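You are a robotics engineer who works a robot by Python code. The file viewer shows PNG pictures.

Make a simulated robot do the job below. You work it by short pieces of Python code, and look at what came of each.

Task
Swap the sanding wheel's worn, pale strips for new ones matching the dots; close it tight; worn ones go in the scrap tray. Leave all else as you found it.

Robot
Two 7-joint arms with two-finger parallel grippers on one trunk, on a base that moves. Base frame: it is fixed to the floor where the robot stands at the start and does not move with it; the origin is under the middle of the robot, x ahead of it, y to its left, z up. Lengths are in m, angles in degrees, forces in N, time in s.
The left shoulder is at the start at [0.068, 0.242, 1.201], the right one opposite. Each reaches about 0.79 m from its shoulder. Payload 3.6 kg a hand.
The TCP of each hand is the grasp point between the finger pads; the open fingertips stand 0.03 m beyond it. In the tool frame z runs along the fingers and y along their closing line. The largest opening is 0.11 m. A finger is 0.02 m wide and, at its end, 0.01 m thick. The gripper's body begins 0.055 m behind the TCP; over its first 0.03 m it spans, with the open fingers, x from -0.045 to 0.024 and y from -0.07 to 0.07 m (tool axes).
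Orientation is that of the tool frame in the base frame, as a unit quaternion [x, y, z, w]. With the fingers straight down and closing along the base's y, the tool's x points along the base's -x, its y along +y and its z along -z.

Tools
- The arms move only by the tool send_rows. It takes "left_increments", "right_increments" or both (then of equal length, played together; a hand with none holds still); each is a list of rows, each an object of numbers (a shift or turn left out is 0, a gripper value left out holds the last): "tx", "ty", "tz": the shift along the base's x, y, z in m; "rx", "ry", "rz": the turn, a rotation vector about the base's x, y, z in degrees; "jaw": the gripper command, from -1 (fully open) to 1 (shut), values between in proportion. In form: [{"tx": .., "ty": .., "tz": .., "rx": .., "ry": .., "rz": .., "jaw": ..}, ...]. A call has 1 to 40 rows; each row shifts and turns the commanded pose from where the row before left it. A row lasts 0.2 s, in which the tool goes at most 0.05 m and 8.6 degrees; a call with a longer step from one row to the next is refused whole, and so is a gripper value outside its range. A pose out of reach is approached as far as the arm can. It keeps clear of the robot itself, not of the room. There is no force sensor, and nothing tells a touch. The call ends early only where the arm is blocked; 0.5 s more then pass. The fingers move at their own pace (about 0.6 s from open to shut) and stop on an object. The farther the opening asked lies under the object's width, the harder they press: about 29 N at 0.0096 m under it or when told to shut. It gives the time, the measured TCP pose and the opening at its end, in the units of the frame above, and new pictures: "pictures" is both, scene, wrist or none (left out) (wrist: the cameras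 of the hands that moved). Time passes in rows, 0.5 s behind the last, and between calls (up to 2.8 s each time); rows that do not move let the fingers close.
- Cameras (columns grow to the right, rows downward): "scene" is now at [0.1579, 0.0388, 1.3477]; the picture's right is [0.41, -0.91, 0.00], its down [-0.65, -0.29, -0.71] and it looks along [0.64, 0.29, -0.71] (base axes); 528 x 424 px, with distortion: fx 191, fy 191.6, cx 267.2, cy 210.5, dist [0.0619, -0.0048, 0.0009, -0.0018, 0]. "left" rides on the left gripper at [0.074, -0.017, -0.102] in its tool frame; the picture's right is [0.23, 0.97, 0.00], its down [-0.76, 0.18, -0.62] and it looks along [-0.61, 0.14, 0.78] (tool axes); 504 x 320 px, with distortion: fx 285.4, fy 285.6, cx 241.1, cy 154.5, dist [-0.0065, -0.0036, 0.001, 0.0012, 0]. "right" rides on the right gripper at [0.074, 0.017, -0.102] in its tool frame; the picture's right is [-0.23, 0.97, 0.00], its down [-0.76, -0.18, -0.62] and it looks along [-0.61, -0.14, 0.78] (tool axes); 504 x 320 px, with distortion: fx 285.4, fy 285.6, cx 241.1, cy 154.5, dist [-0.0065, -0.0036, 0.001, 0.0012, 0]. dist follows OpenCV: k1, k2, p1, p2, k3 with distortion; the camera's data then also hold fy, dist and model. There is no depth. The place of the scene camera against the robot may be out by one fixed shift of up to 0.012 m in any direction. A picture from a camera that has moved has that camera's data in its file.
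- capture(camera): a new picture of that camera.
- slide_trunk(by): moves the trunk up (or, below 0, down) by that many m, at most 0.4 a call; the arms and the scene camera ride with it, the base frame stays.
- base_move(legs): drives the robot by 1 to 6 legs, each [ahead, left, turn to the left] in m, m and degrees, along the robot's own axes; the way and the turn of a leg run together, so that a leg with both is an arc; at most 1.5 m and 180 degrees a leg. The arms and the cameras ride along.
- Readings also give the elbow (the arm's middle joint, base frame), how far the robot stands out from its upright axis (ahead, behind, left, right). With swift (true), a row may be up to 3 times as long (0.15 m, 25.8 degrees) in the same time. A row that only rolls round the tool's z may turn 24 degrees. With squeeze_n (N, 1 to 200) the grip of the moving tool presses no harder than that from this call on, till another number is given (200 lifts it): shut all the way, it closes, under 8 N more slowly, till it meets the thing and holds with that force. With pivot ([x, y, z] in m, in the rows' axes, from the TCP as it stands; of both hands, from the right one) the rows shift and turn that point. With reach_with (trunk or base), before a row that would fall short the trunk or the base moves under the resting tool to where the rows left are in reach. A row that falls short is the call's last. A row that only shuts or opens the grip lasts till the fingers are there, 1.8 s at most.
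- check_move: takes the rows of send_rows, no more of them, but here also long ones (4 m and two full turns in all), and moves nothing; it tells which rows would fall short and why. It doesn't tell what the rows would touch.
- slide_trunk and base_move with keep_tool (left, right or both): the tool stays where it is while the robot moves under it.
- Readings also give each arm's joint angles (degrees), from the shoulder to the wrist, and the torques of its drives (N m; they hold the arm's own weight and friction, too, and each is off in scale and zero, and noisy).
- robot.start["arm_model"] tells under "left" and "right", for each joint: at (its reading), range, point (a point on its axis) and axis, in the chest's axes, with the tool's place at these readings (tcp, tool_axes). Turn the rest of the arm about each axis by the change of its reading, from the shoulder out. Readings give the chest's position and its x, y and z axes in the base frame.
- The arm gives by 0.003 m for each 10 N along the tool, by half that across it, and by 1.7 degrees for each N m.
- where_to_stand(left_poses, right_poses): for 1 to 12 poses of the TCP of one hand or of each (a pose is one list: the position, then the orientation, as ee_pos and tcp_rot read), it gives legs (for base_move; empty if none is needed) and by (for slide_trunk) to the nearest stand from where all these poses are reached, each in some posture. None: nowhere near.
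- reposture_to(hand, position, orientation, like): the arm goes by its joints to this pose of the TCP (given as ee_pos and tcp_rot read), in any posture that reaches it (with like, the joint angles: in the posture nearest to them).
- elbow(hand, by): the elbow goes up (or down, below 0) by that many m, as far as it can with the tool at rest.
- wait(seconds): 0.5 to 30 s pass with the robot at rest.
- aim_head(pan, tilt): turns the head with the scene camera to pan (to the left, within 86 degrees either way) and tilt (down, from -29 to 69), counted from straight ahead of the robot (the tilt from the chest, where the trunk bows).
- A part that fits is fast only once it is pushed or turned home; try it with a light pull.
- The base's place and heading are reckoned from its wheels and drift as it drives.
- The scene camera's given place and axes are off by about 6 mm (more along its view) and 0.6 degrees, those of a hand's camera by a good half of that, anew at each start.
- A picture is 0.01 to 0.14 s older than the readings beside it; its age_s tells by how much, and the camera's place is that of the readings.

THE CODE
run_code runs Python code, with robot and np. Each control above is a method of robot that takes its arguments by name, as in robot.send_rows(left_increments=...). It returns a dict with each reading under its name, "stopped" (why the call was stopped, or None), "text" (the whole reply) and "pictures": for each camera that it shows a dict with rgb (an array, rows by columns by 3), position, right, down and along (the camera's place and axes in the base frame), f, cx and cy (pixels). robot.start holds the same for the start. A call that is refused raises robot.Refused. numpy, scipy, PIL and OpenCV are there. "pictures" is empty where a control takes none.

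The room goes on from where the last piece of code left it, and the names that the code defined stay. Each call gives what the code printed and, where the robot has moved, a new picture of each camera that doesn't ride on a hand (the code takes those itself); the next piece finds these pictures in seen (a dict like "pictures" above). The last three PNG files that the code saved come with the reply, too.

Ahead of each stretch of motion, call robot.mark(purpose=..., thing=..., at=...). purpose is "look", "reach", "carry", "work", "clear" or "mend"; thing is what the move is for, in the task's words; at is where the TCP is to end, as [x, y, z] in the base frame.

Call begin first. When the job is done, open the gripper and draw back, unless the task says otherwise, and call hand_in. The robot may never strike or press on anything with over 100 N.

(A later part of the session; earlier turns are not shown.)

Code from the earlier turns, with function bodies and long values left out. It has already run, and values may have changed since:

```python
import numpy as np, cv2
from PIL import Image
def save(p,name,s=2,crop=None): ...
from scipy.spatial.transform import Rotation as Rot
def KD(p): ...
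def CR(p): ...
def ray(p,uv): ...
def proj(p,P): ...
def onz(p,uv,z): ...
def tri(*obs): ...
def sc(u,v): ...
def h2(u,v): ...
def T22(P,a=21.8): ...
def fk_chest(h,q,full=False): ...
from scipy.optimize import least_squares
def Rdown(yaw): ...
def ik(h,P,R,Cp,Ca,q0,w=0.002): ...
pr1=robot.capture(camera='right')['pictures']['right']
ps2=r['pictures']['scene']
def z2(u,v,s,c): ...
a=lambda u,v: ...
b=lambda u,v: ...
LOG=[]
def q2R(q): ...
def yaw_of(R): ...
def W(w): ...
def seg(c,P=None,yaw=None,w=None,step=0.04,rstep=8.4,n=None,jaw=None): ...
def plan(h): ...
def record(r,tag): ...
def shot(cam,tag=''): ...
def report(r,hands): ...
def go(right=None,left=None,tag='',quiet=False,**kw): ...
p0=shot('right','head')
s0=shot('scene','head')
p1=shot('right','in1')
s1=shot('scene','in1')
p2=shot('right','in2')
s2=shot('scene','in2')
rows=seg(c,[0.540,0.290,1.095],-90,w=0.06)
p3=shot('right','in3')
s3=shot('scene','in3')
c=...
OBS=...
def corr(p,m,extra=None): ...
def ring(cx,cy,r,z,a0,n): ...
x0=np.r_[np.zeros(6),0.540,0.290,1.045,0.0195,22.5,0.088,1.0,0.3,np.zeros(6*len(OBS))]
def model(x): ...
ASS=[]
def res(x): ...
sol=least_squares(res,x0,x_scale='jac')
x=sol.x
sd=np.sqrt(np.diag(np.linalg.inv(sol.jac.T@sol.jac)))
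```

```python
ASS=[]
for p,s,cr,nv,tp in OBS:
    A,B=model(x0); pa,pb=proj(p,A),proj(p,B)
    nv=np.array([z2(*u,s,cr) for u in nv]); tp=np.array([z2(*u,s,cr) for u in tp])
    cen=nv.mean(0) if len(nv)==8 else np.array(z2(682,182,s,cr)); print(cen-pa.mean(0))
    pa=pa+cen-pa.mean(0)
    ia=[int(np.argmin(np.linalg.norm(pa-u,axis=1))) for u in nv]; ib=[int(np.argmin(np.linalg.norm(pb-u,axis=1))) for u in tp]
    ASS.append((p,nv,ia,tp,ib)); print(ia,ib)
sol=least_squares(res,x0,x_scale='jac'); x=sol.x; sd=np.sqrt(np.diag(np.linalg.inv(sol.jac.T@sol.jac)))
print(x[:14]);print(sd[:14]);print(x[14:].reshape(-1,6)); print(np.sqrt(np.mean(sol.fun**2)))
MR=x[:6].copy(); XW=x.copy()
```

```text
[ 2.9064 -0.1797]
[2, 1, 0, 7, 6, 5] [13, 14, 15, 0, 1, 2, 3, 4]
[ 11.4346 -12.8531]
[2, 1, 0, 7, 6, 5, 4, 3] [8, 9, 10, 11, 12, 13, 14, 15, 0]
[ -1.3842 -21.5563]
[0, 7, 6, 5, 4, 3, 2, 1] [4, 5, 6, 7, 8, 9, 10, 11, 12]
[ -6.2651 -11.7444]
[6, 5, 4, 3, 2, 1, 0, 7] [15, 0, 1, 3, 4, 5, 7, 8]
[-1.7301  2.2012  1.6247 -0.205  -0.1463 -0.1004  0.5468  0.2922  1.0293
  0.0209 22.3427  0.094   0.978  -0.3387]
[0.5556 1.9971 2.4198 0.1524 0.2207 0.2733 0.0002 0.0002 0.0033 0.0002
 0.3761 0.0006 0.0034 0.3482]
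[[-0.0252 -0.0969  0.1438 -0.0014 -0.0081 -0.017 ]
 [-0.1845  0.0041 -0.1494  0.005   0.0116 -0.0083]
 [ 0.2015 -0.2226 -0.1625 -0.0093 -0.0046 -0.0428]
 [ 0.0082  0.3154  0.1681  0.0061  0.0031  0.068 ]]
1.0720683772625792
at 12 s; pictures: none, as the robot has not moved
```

```python
TOOLCAM={'right':dict(position=np.array([0.0741,0.0172,-0.1019]),right=np.array([-0.227,0.9739,0.0]),along=np.array([-0.606,-0.1415,0.7827]))}
t=TOOLCAM['right']; t['down']=np.cross(t['along'],t['right']); t.update({k:p3[k] for k in('f','fy','cx','cy','dist')})
def overlay(p,pts,name,s=6,crop=None,q=None,lines=None,col=(255,0,255)):
    q=q or p; crop=crop or (0,0,p['rgb'].shape[1],p['rgb'].shape[0])
    im=cv2.resize(p['rgb'][crop[1]:crop[3],crop[0]:crop[2]],None,fx=s,fy=s,interpolation=cv2.INTER_CUBIC)
    f=lambda P:(proj(q,P)-np.array(crop[:2])+.5)*s-.5
    if pts is not None and len(pts):
        for u in f(pts):
            if np.all(abs(u)<1e4): cv2.circle(im,(int(u[0]*8),int(u[1]*8)),16,col,-1,cv2.LINE_AA,3)
    for L in (lines or []):
        u=f(L)
        if np.all(abs(u)<1e5): cv2.polylines(im,[np.round(u*8).astype(np.int32)],False,col,1,cv2.LINE_AA,3)
    if name: Image.fromarray(im).save(name)
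    return im
def fing(w): return np.array([[sx*0.01,sy*w/2,0.03] for sx in(1,-1) for sy in(1,-1)])
q=corr(t,MR)
ims=[overlay(p2,fing(0.11),None,12,(100,105,160,165),q),overlay(p2,fing(0.11),None,12,(350,55,410,115),q)]
ims2=[overlay(p3,fing(0.0597),None,12,(145,95,205,155),q),overlay(p3,fing(0.0597),None,12,(290,68,350,128),q)]
Image.fromarray(np.vstack([np.hstack(ims),np.hstack(ims2)])).save('a.png')
```

```text
at 12 s; pictures: a.png
```

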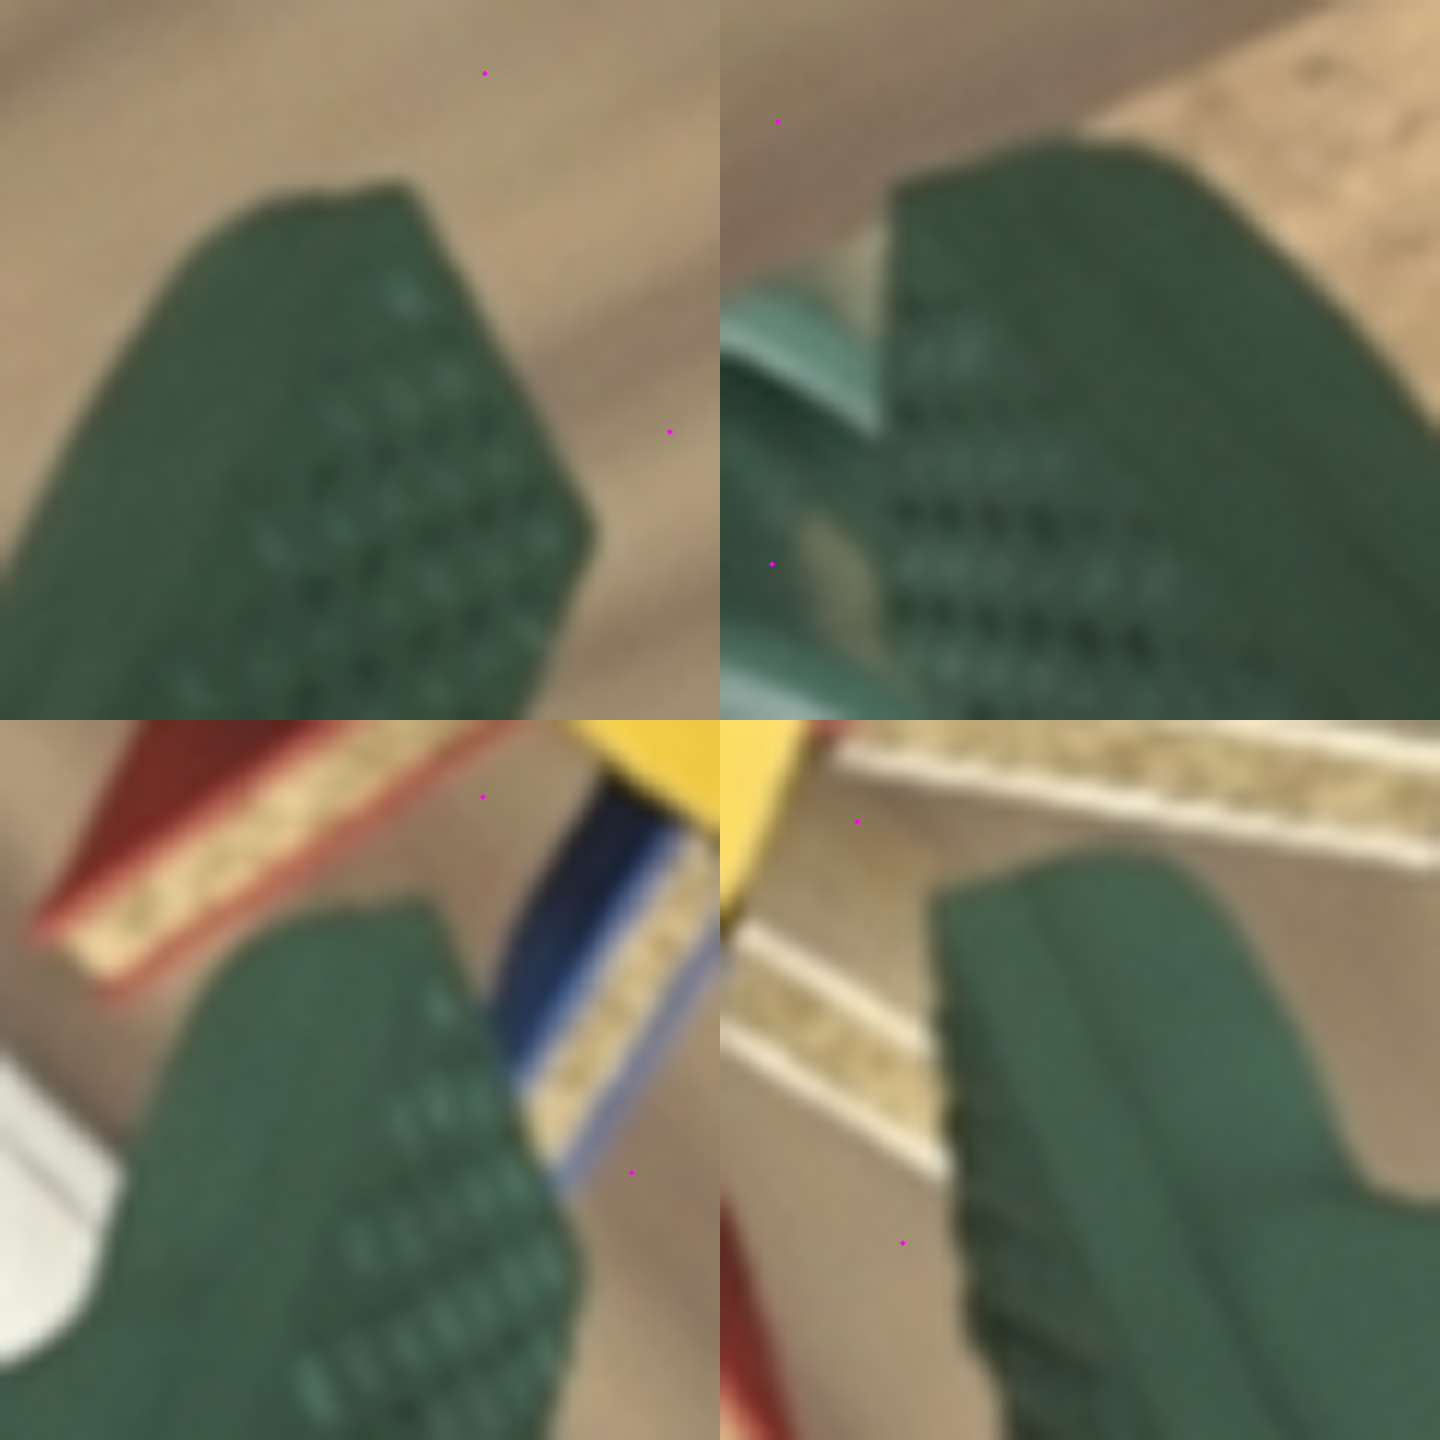

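```python
FO=[(0.1101,1,-1,z2(409,178,12,(100,105))),(0.1101,-1,-1,z2(602,530,12,(100,105))),(0.1101,1,1,z2(170,185,12,(350,55))),
(0.0597,1,-1,z2(430,175,12,(145,95))),(0.0597,-1,-1,z2(587,548,12,(145,95))),(0.0597,1,1,z2(207,173,12,(290,68))),(0.0597,-1,1,z2(248,595,12,(290,68)))]
def res2(x):
    f=x[-4:]; q=corr(t,x[:6]); P=np.array([[sx*f[0]+f[3],sy*(w/2+f[2]),f[1]] for w,sx,sy,_ in FO])
    return np.r_[res(x[:-4]),((proj(q,P)-np.array([o[3] for o in FO]))/0.4).ravel(),f[2]/0.0005,f[3]/0.0003]
sol=least_squares(res2,np.r_[XW,0.01,0.03,0,0],x_scale='jac'); x=sol.x; sd=np.sqrt(np.diag(np.linalg.inv(sol.jac.T@sol.jac)))
print(x[:14],x[-4:]);print(sd[:14],sd[-4:]); print(np.sqrt(np.mean(sol.fun**2)),sol.fun[-16:])
J=np.zeros(len(x)); J[8]=1; J[-3]=1; print('TCP z with tips at nut top',x[8]+x[-3],np.sqrt(J@np.linalg.inv(sol.jac.T@sol.jac)@J))
MR=x[:6].copy(); XW=x[:-4].copy(); FT=x[-4:].copy()
# side view of the stack from the scene camera: fit its shift from the strip tips, then heights
tipsS=[((1298,622),13),((1250,520),14),((1160,432),15),((1040,375),0),((908,357),1),((778,378),2),((660,428),3),((565,518),4),((515,627),5),((525,752),6),((597,872),7),((735,960),8),((905,990),9),((1085,958),10),((1215,875),11),((1285,755),12)]
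A,B=model(XW)
def rs(m): 
    q=corr(ps2,m); return np.r_[((proj(q,B[[k for _,k in tipsS]])-np.array([a(*u) for u,_ in tipsS]))/0.4).ravel(),(proj(q,[XW[6],XW[7],XW[8]])[0]-np.array(a(910,482)))/0.4,m[:3]/12,m[3:]/0.6]
a=lambda u,v:z2(u,v,10,(175,170))
s=least_squares(rs,np.zeros(6)); MS=s.x; print(MS,np.sqrt(np.mean(s.fun**2)))
cx,cy=XW[6:8]
def circ(r,z,cx_=None,cy_=None,n=48):
    c_=ring(cx if cx_ is None else cx_,cy if cy_ is None else cy_,r,z,0,n); return np.vstack([c_,c_[:1]])
def loop(P): return np.vstack([P,P[:1]])
zn=XW[8]
overlay(ps2,B,'a.png',20,(240,205,292,255),corr(ps2,MS),[loop(A),loop(A-[0,0,0.016]),circ(0.046,zn-0.043),circ(0.015,zn-0.043)])
overlay(p3,B,'b.png',6,(105,0,370,160),corr(p3,MR,XW[32:38]),[loop(A),loop(A-[0,0,0.016]),circ(0.046,zn-0.043),circ(0.015,zn-0.043)])
```

```text
[-1.7887  3.0992  2.3483 -0.0623 -0.2305  0.0771  0.5468  0.2922  1.0308
  0.0207 22.1428  0.0934  0.9793 -0.5305] [0.0096 0.0213 0.0009 0.0001]
[0.2607 1.9195 2.377  0.1241 0.0922 0.084  0.0002 0.0002 0.0032 0.0001
 0.1863 0.0005 0.0033 0.1239] [0.0001 0.003  0.0002 0.0003]
1.0421785337618028 [-0.2611 -0.1758 -0.1825  0.1986 -0.594   0.031   0.298   0.0338 -0.0402
 -0.169  -0.1733  0.2089  0.1095  0.2078  1.8652  0.3469]
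TCP z with tips at nut top 1.0520839493075587 0.0008818130828546101
[-4.7763  6.0373  3.5434 -0.0574  0.5442  0.0852] 0.5325664081356387
at 12 s; pictures: a.png, b.png
```

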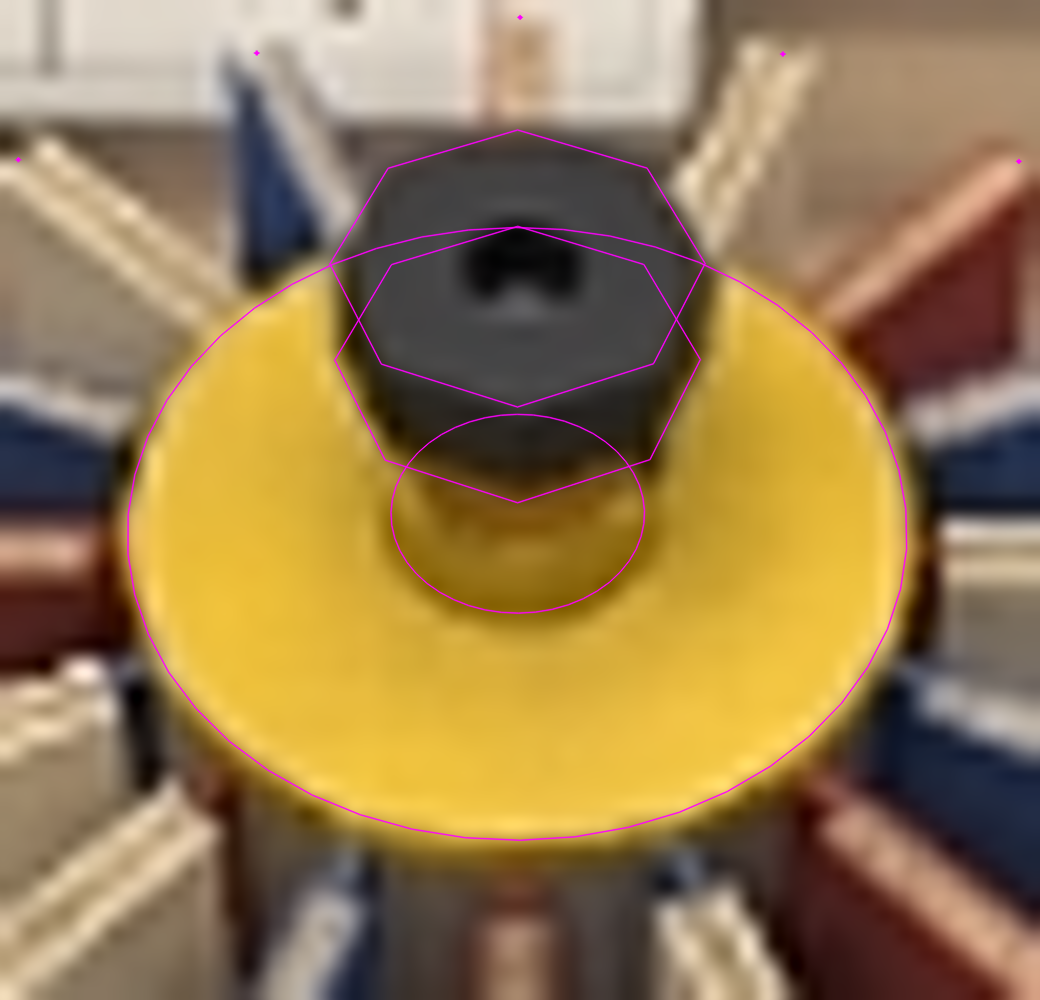

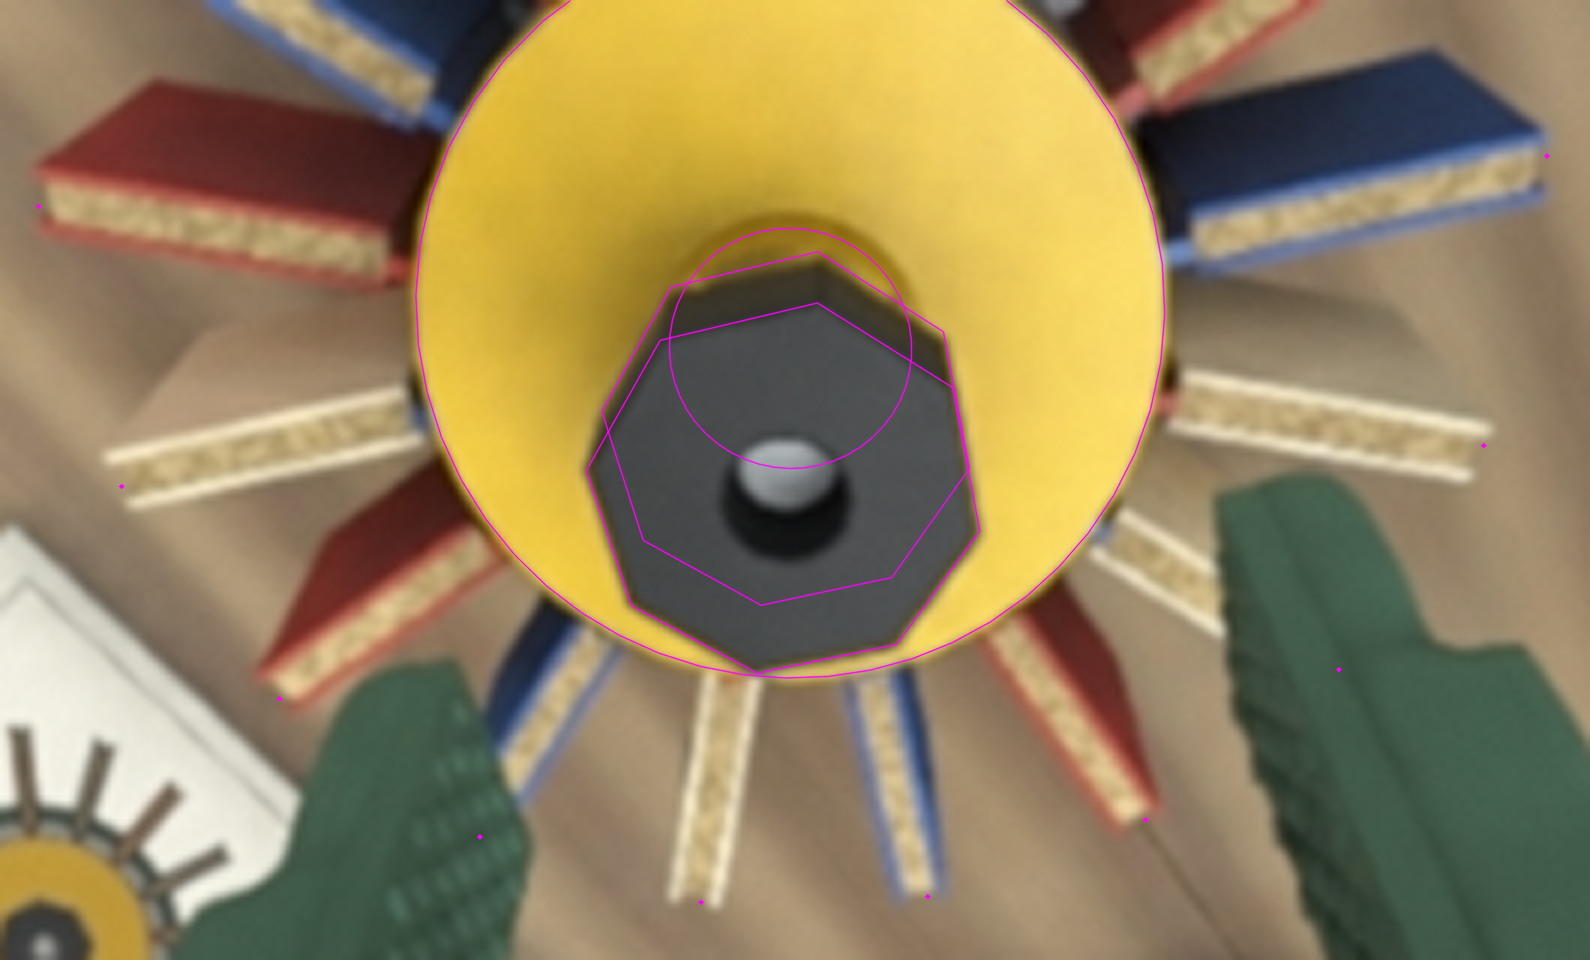

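```python
def tcp_from_cam(p):
    t=TOOLCAM[p['cam']]; R=CR(p)@CR(t).T; return np.array(p['position'])-R@t['position'],R
def camerr(p):
    P,R=tcp_from_cam(p); c=LOG[p['log']]['cmd'][p['cam']]
    return np.round(1000*(P-c['P']),2),np.round(np.degrees(Rot.from_matrix(R@c['R'].T).as_rotvec()),2)
for p in (p0,p1,p2,p3): print(camerr(p))
robot.mark(purpose='reach',thing="sanding wheel's nut",at=[0.5465,0.2922,1.0405])
c=plan('right'); rows=seg(c,[0.5464,0.2922,1.06],-90.3,step=0.02)+seg(c,[0.5464,0.2922,1.0405],step=0.01)+seg(c)+seg(c,jaw=1.)
r=go(right=(c,rows),tag='grip nut'); p4=shot('right','gripnut'); s4=shot('scene'); print(camerr(p4))
overlay(p4,None,'a.png',4,(80,0,400,250),corr(p4,MR),[loop(A),loop(A-[0,0,0.0135])]); save(s4,'b.png',8,(200,150,340,300))
```

```text
(array([ 0.62, -0.48, -0.6 ]), array([-0.03, -0.01,  0.  ]))
(array([ 0.58, -0.15, -0.16]), array([ 0.04,  0.11, -0.14]))
(array([0.5 , 0.28, 0.46]), array([0.17, 0.09, 0.08]))
(array([ 0.39, -0.47,  0.67]), array([-0.05,  0.2 , -0.26]))
right pos [0.5469, 0.2915, 1.0412] err mm [ 0.5 -0.7  0.7] rot err [-0.16  0.16  0.14] w 0.0378 
   q [91.1, 10.0, -76.1, 92.7, -142.6, 129.4, 147.0] tau [12.4, -1.49, 6.51, 2.41, 0.2, -0.11, -0.01]
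t 14.3 stopped None chest [0.1749, 0.1357, 1.2015]
(array([ 1.22, -0.62,  0.29]), array([-0.14,  0.07,  0.1 ]))
at 14 s; pictures: scene, a.png, b.png
```

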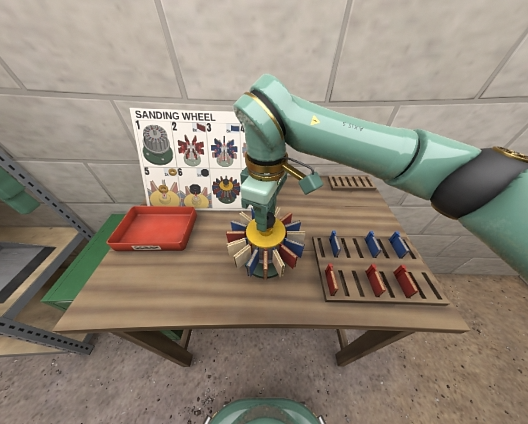

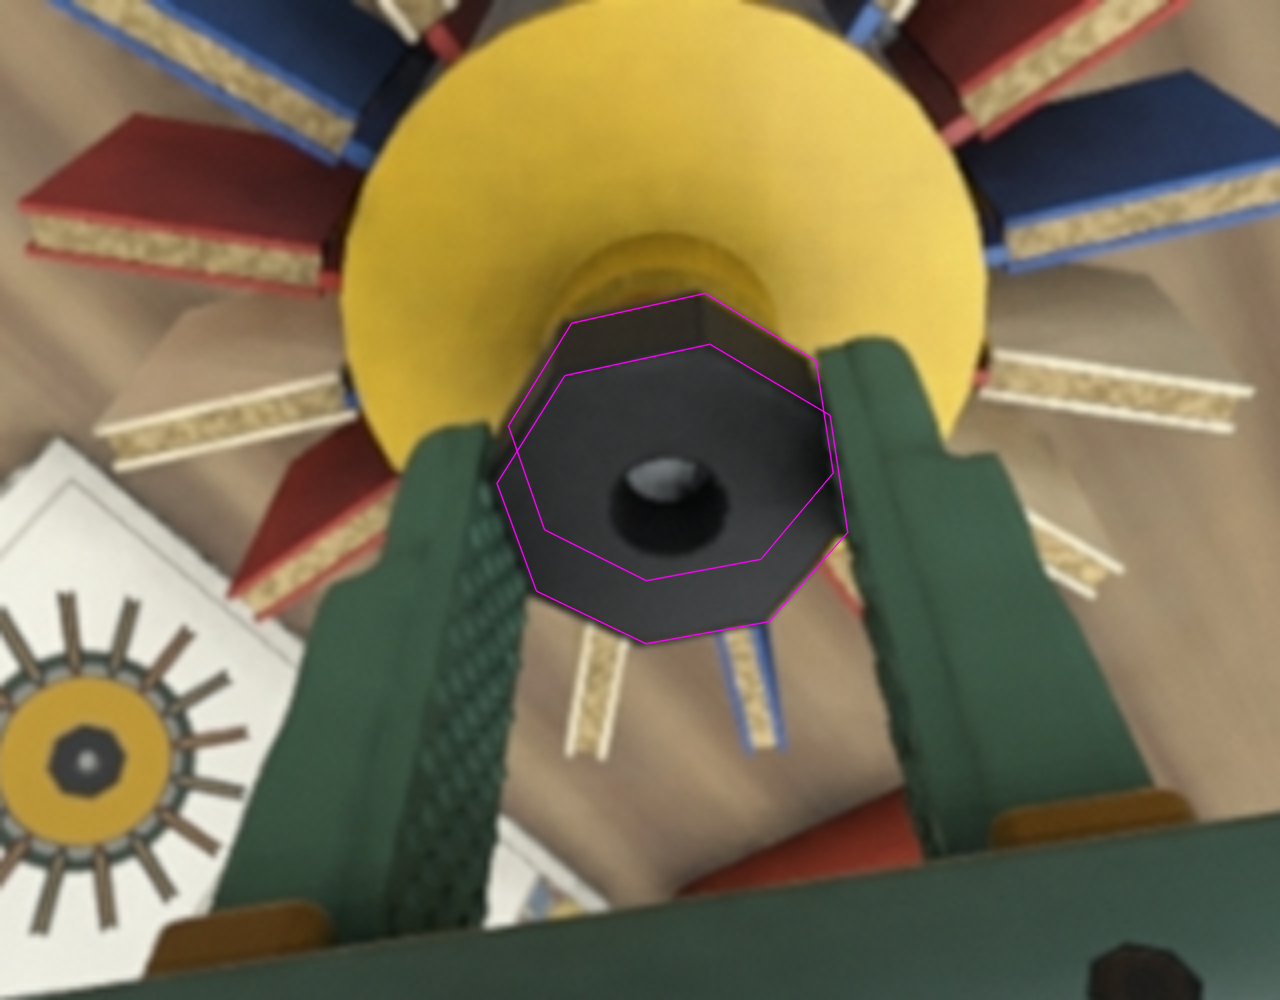

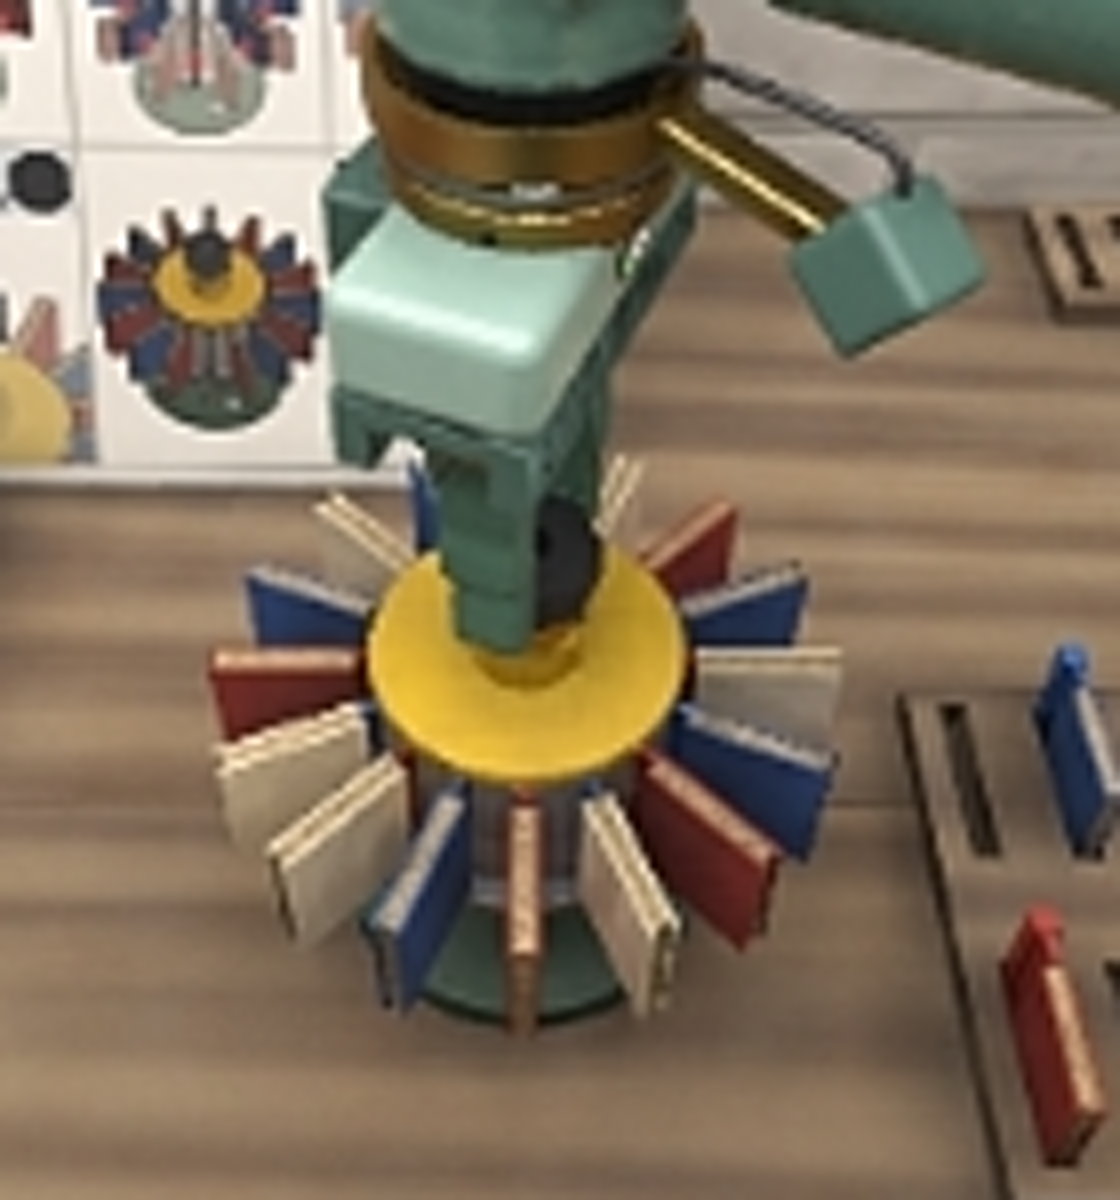

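```python
robot.mark(purpose='work',thing="sanding wheel's nut (unscrew)",at=[0.5465,0.2922,1.043])
c=plan('right'); rows=seg(c,c['P']+[0.0003,0,0.0004],c['yaw']+45,rstep=7.6)
r=go(right=(c,rows),tag='un1'); p5=shot('right','un1'); s5=shot('scene'); print(camerr(p5))
overlay(p5,B,'a.png',4,(80,0,400,250),corr(p5,MR),[loop(A),loop(A-[0,0,0.0135])]); save(s5,'b.png',8,(200,150,340,300))
```

```text
right pos [0.547, 0.2916, 1.0414] err mm [ 0.3 -0.6  0.5] rot err [-0.19 -0.17  0.12] w 0.0378 
   q [96.2, 10.9, -82.3, 92.6, -132.5, 120.7, 107.7] tau [14.13, -0.87, 6.17, 0.52, -0.29, -0.26, 0.0]
t 16.3 stopped None chest [0.1745, 0.1356, 1.2015]
(array([1.65, 0.59, 0.31]), array([-0.12, -0.08,  0.08]))
at 16 s; pictures: scene, a.png, b.png
```

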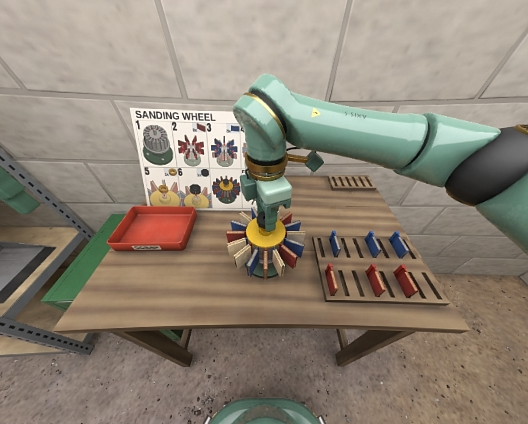

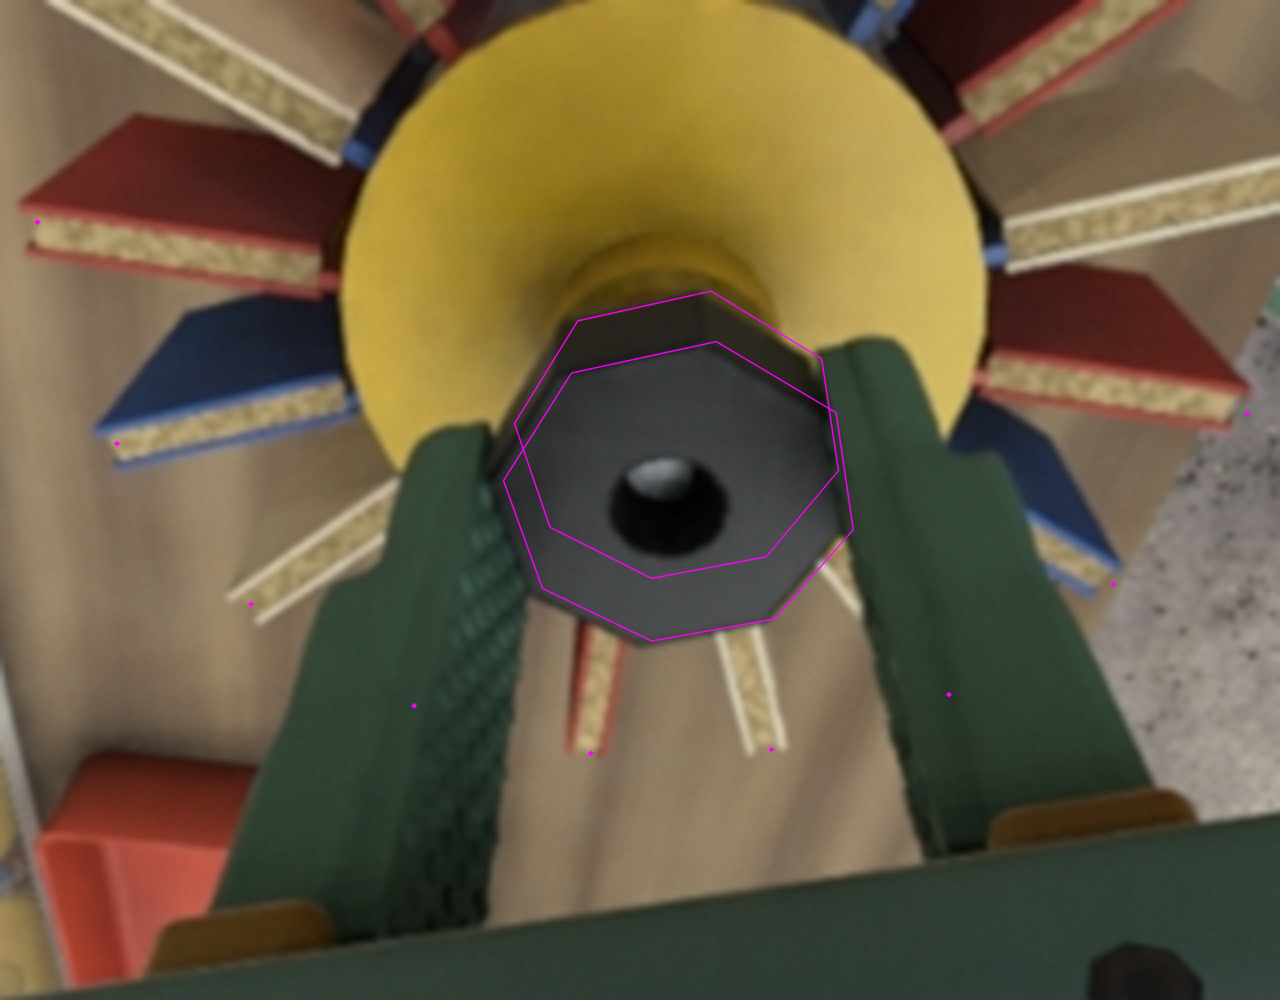

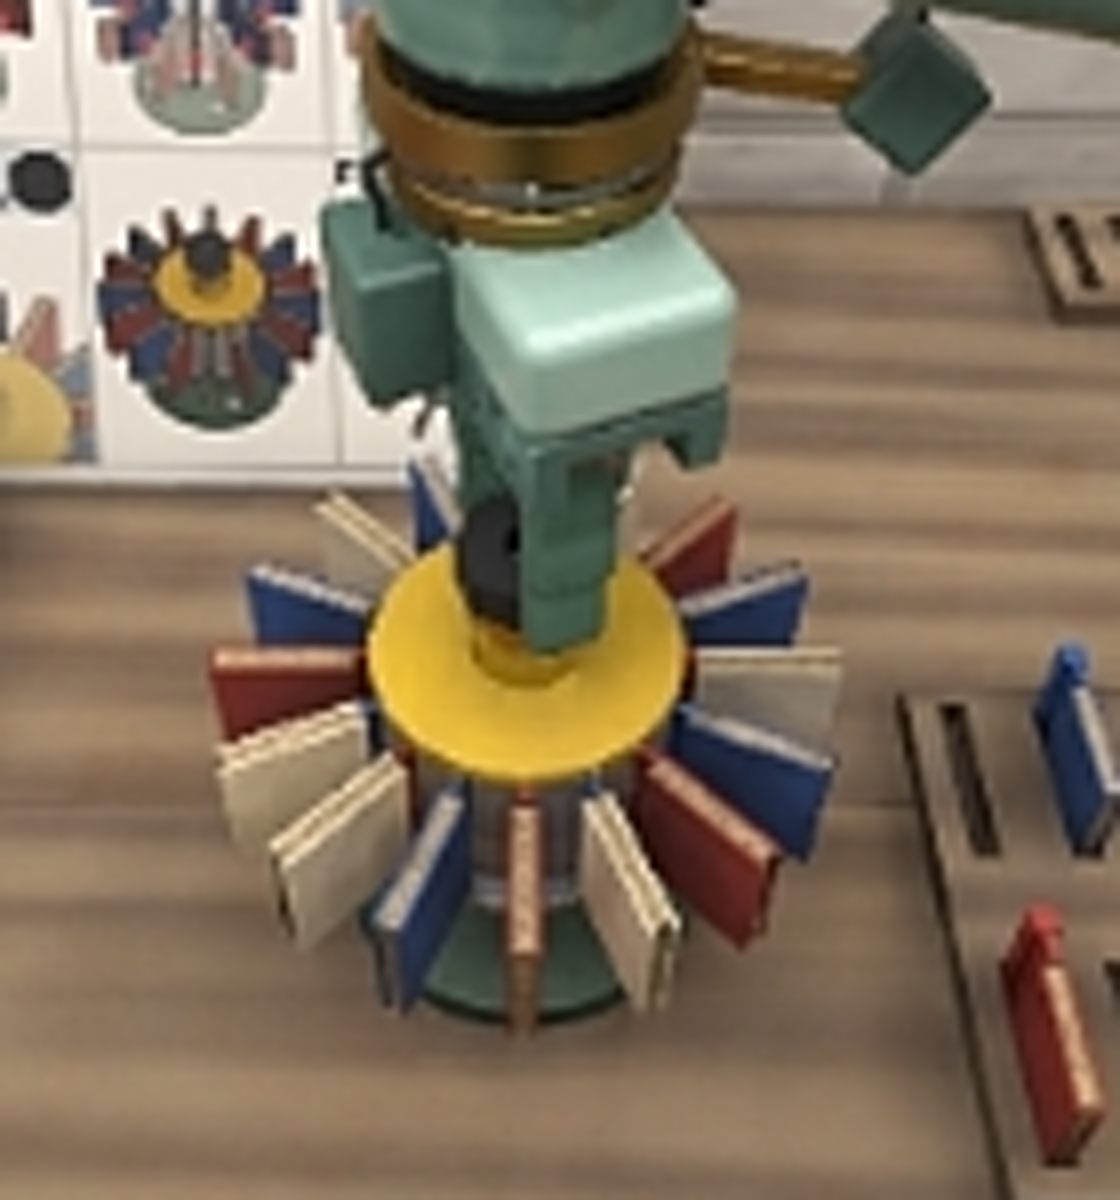

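```python
c=plan('right'); rows=seg(c,c['P']+[0,0,0.003],c['yaw']+270,rstep=8.5)
print(robot.check_move(right_increments=rows)['text'])
r=go(right=(c,rows),tag='un2'); p6=shot('right','un2'); s6=shot('scene'); print(camerr(p6))
overlay(p6,B,'a.png',4,(80,0,400,250),corr(p6,MR),[loop(A),loop(A-[0,0,0.0135])]); save(s6,'b.png',8,(200,150,340,300))
```

```text
every row is in reach
right pos [0.5462, 0.2929, 1.0422] err mm [-0.5  0.7 -1.7] rot err [-0.09  0.21  0.07] w 0.0378 
   q [114.4, 9.9, -104.6, 92.7, -101.4, 93.3, -151.6] tau [17.44, 0.62, 8.48, -1.32, -0.01, -0.15, -0.06]
t 23.3 stopped None chest [0.1763, 0.1359, 1.2038]
(array([ 0.85,  0.17, -1.84]), array([-0.05,  0.18,  0.14]))
at 23 s; pictures: scene, a.png, b.png
```

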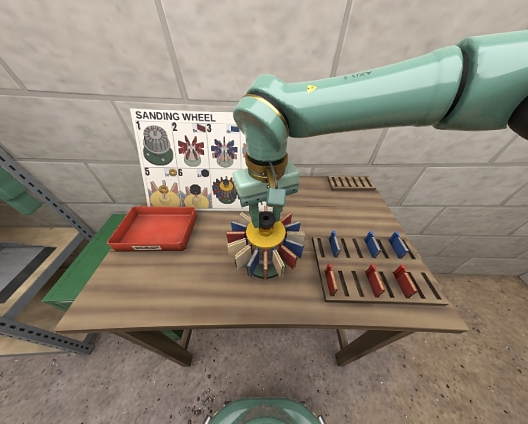

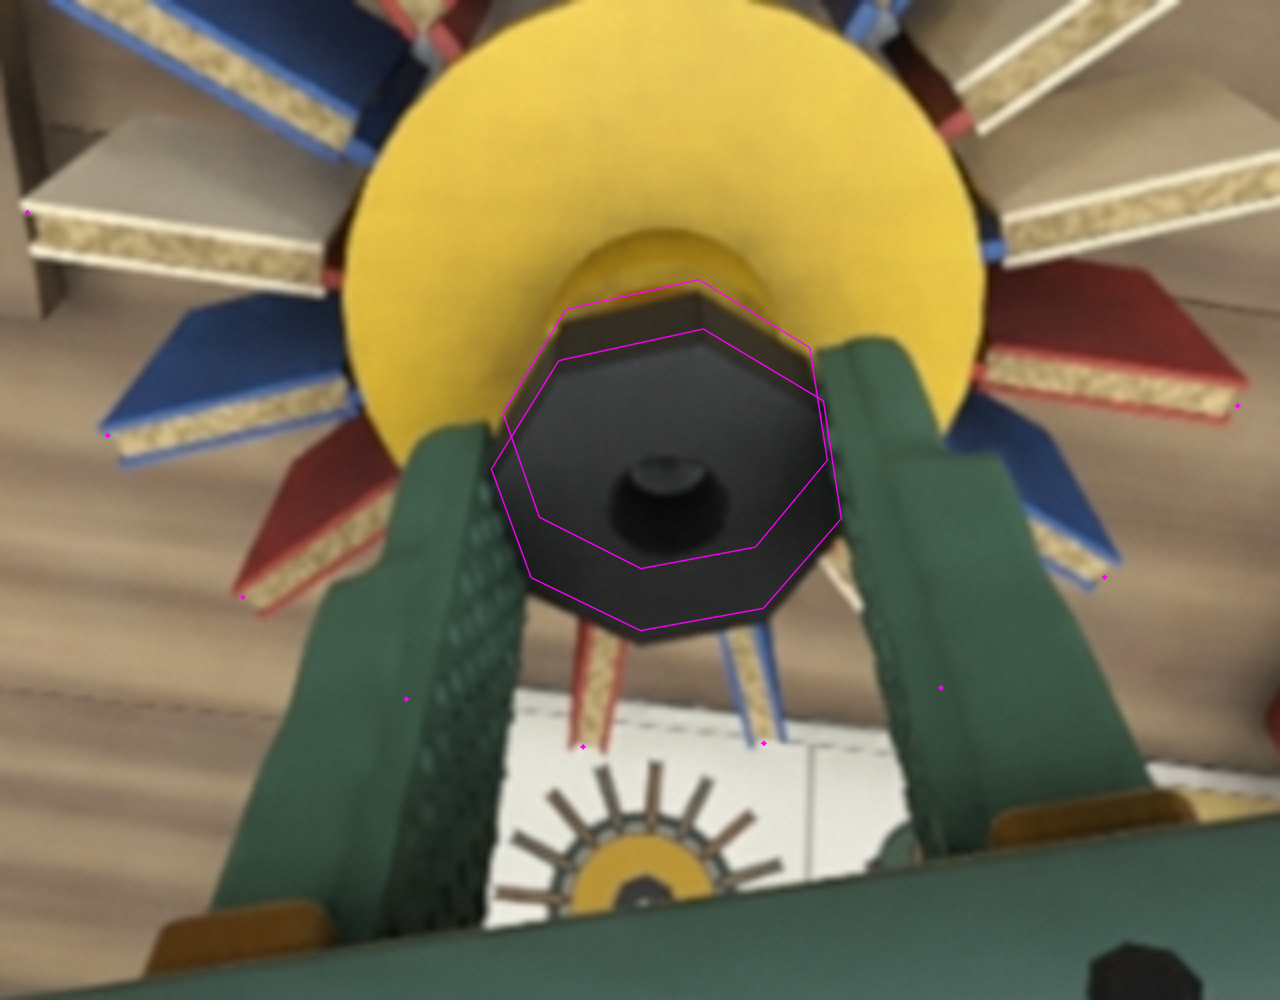

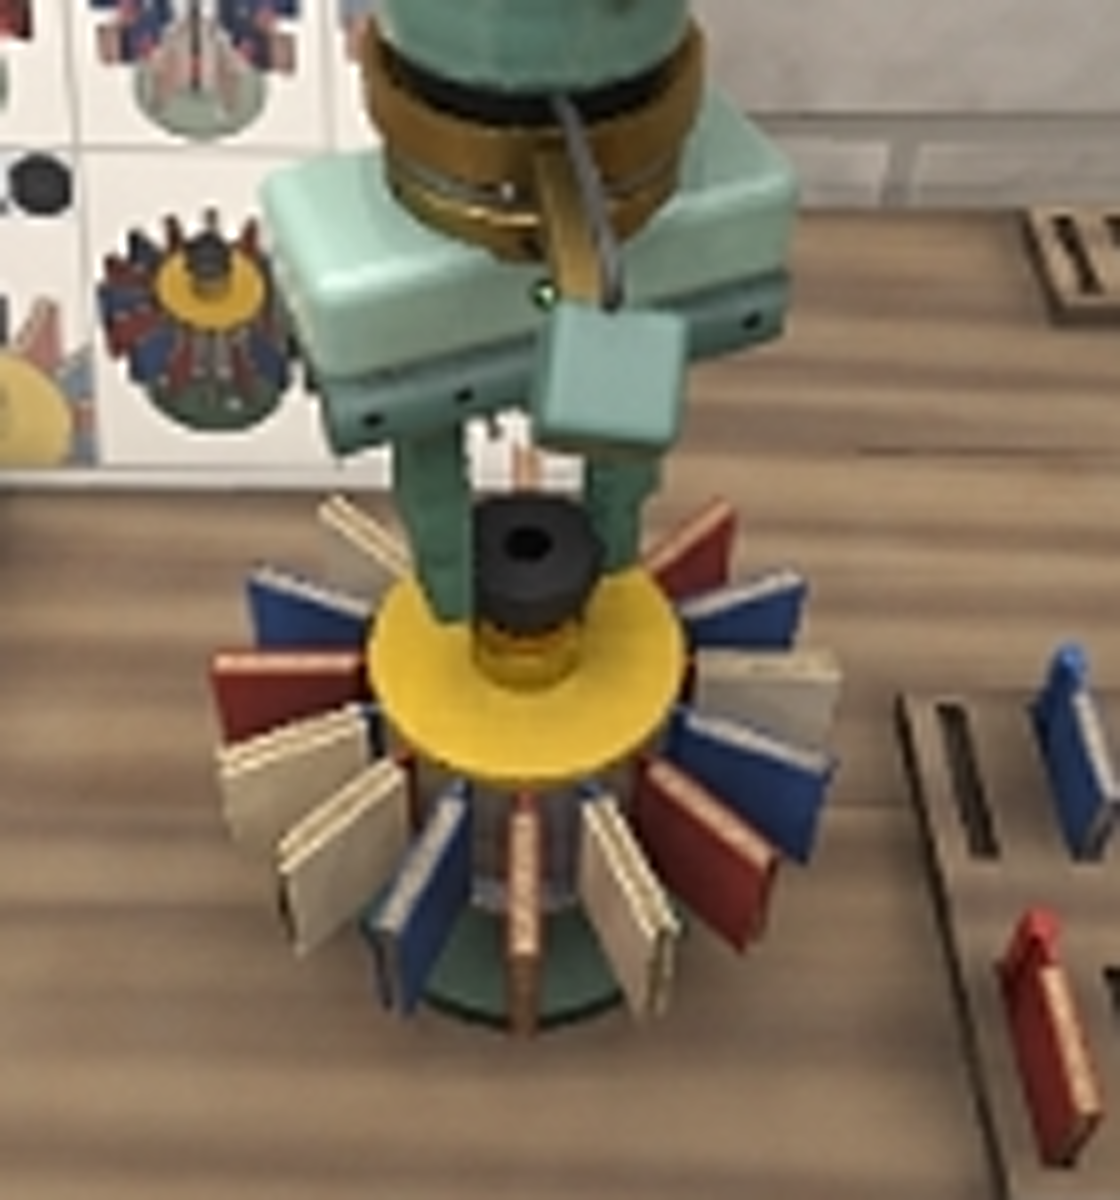

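```python
def stroke(zgrip,ang=315,rise=0.003,y0=None):
    c=plan('right'); y0=c['yaw']-ang if y0 is None else y0
    rows=seg(c,w=0.054)+seg(c,[c['P'][0],c['P'][1],zgrip])+seg(c,yaw=y0,rstep=22.5)+seg(c)+seg(c,jaw=1.)
    rows+=seg(c,c['P']+[0,0,rise])+seg(c,yaw=y0+ang,rstep=17.5)
    return c,rows
c,rows=stroke(1.0418); print(len(rows))
r=go(right=(c,rows),tag='un3'); p7=shot('right','un3'); s7=shot('scene'); print(camerr(p7))
overlay(p7,B,'a.png',4,(80,0,400,250),corr(p7,MR),[loop(A),loop(A-[0,0,0.0135])]); save(s7,'b.png',8,(200,150,340,300))
```

```text
37
right pos [0.5462, 0.2922, 1.0453] err mm [-0.5  0.   0.5] rot err [-0.09  0.21  0.07] w 0.0378 
   q [115.2, 9.9, -104.2, 92.7, -101.1, 94.0, -152.0] tau [15.75, 0.53, 7.59, -1.03, 0.06, -0.1, 0.04]
t 31.8 stopped None chest [0.1763, 0.135, 1.2012]
(array([1.1 , 0.62, 0.24]), array([-0.02,  0.13,  0.06]))
at 32 s; pictures: scene, a.png, b.png
```

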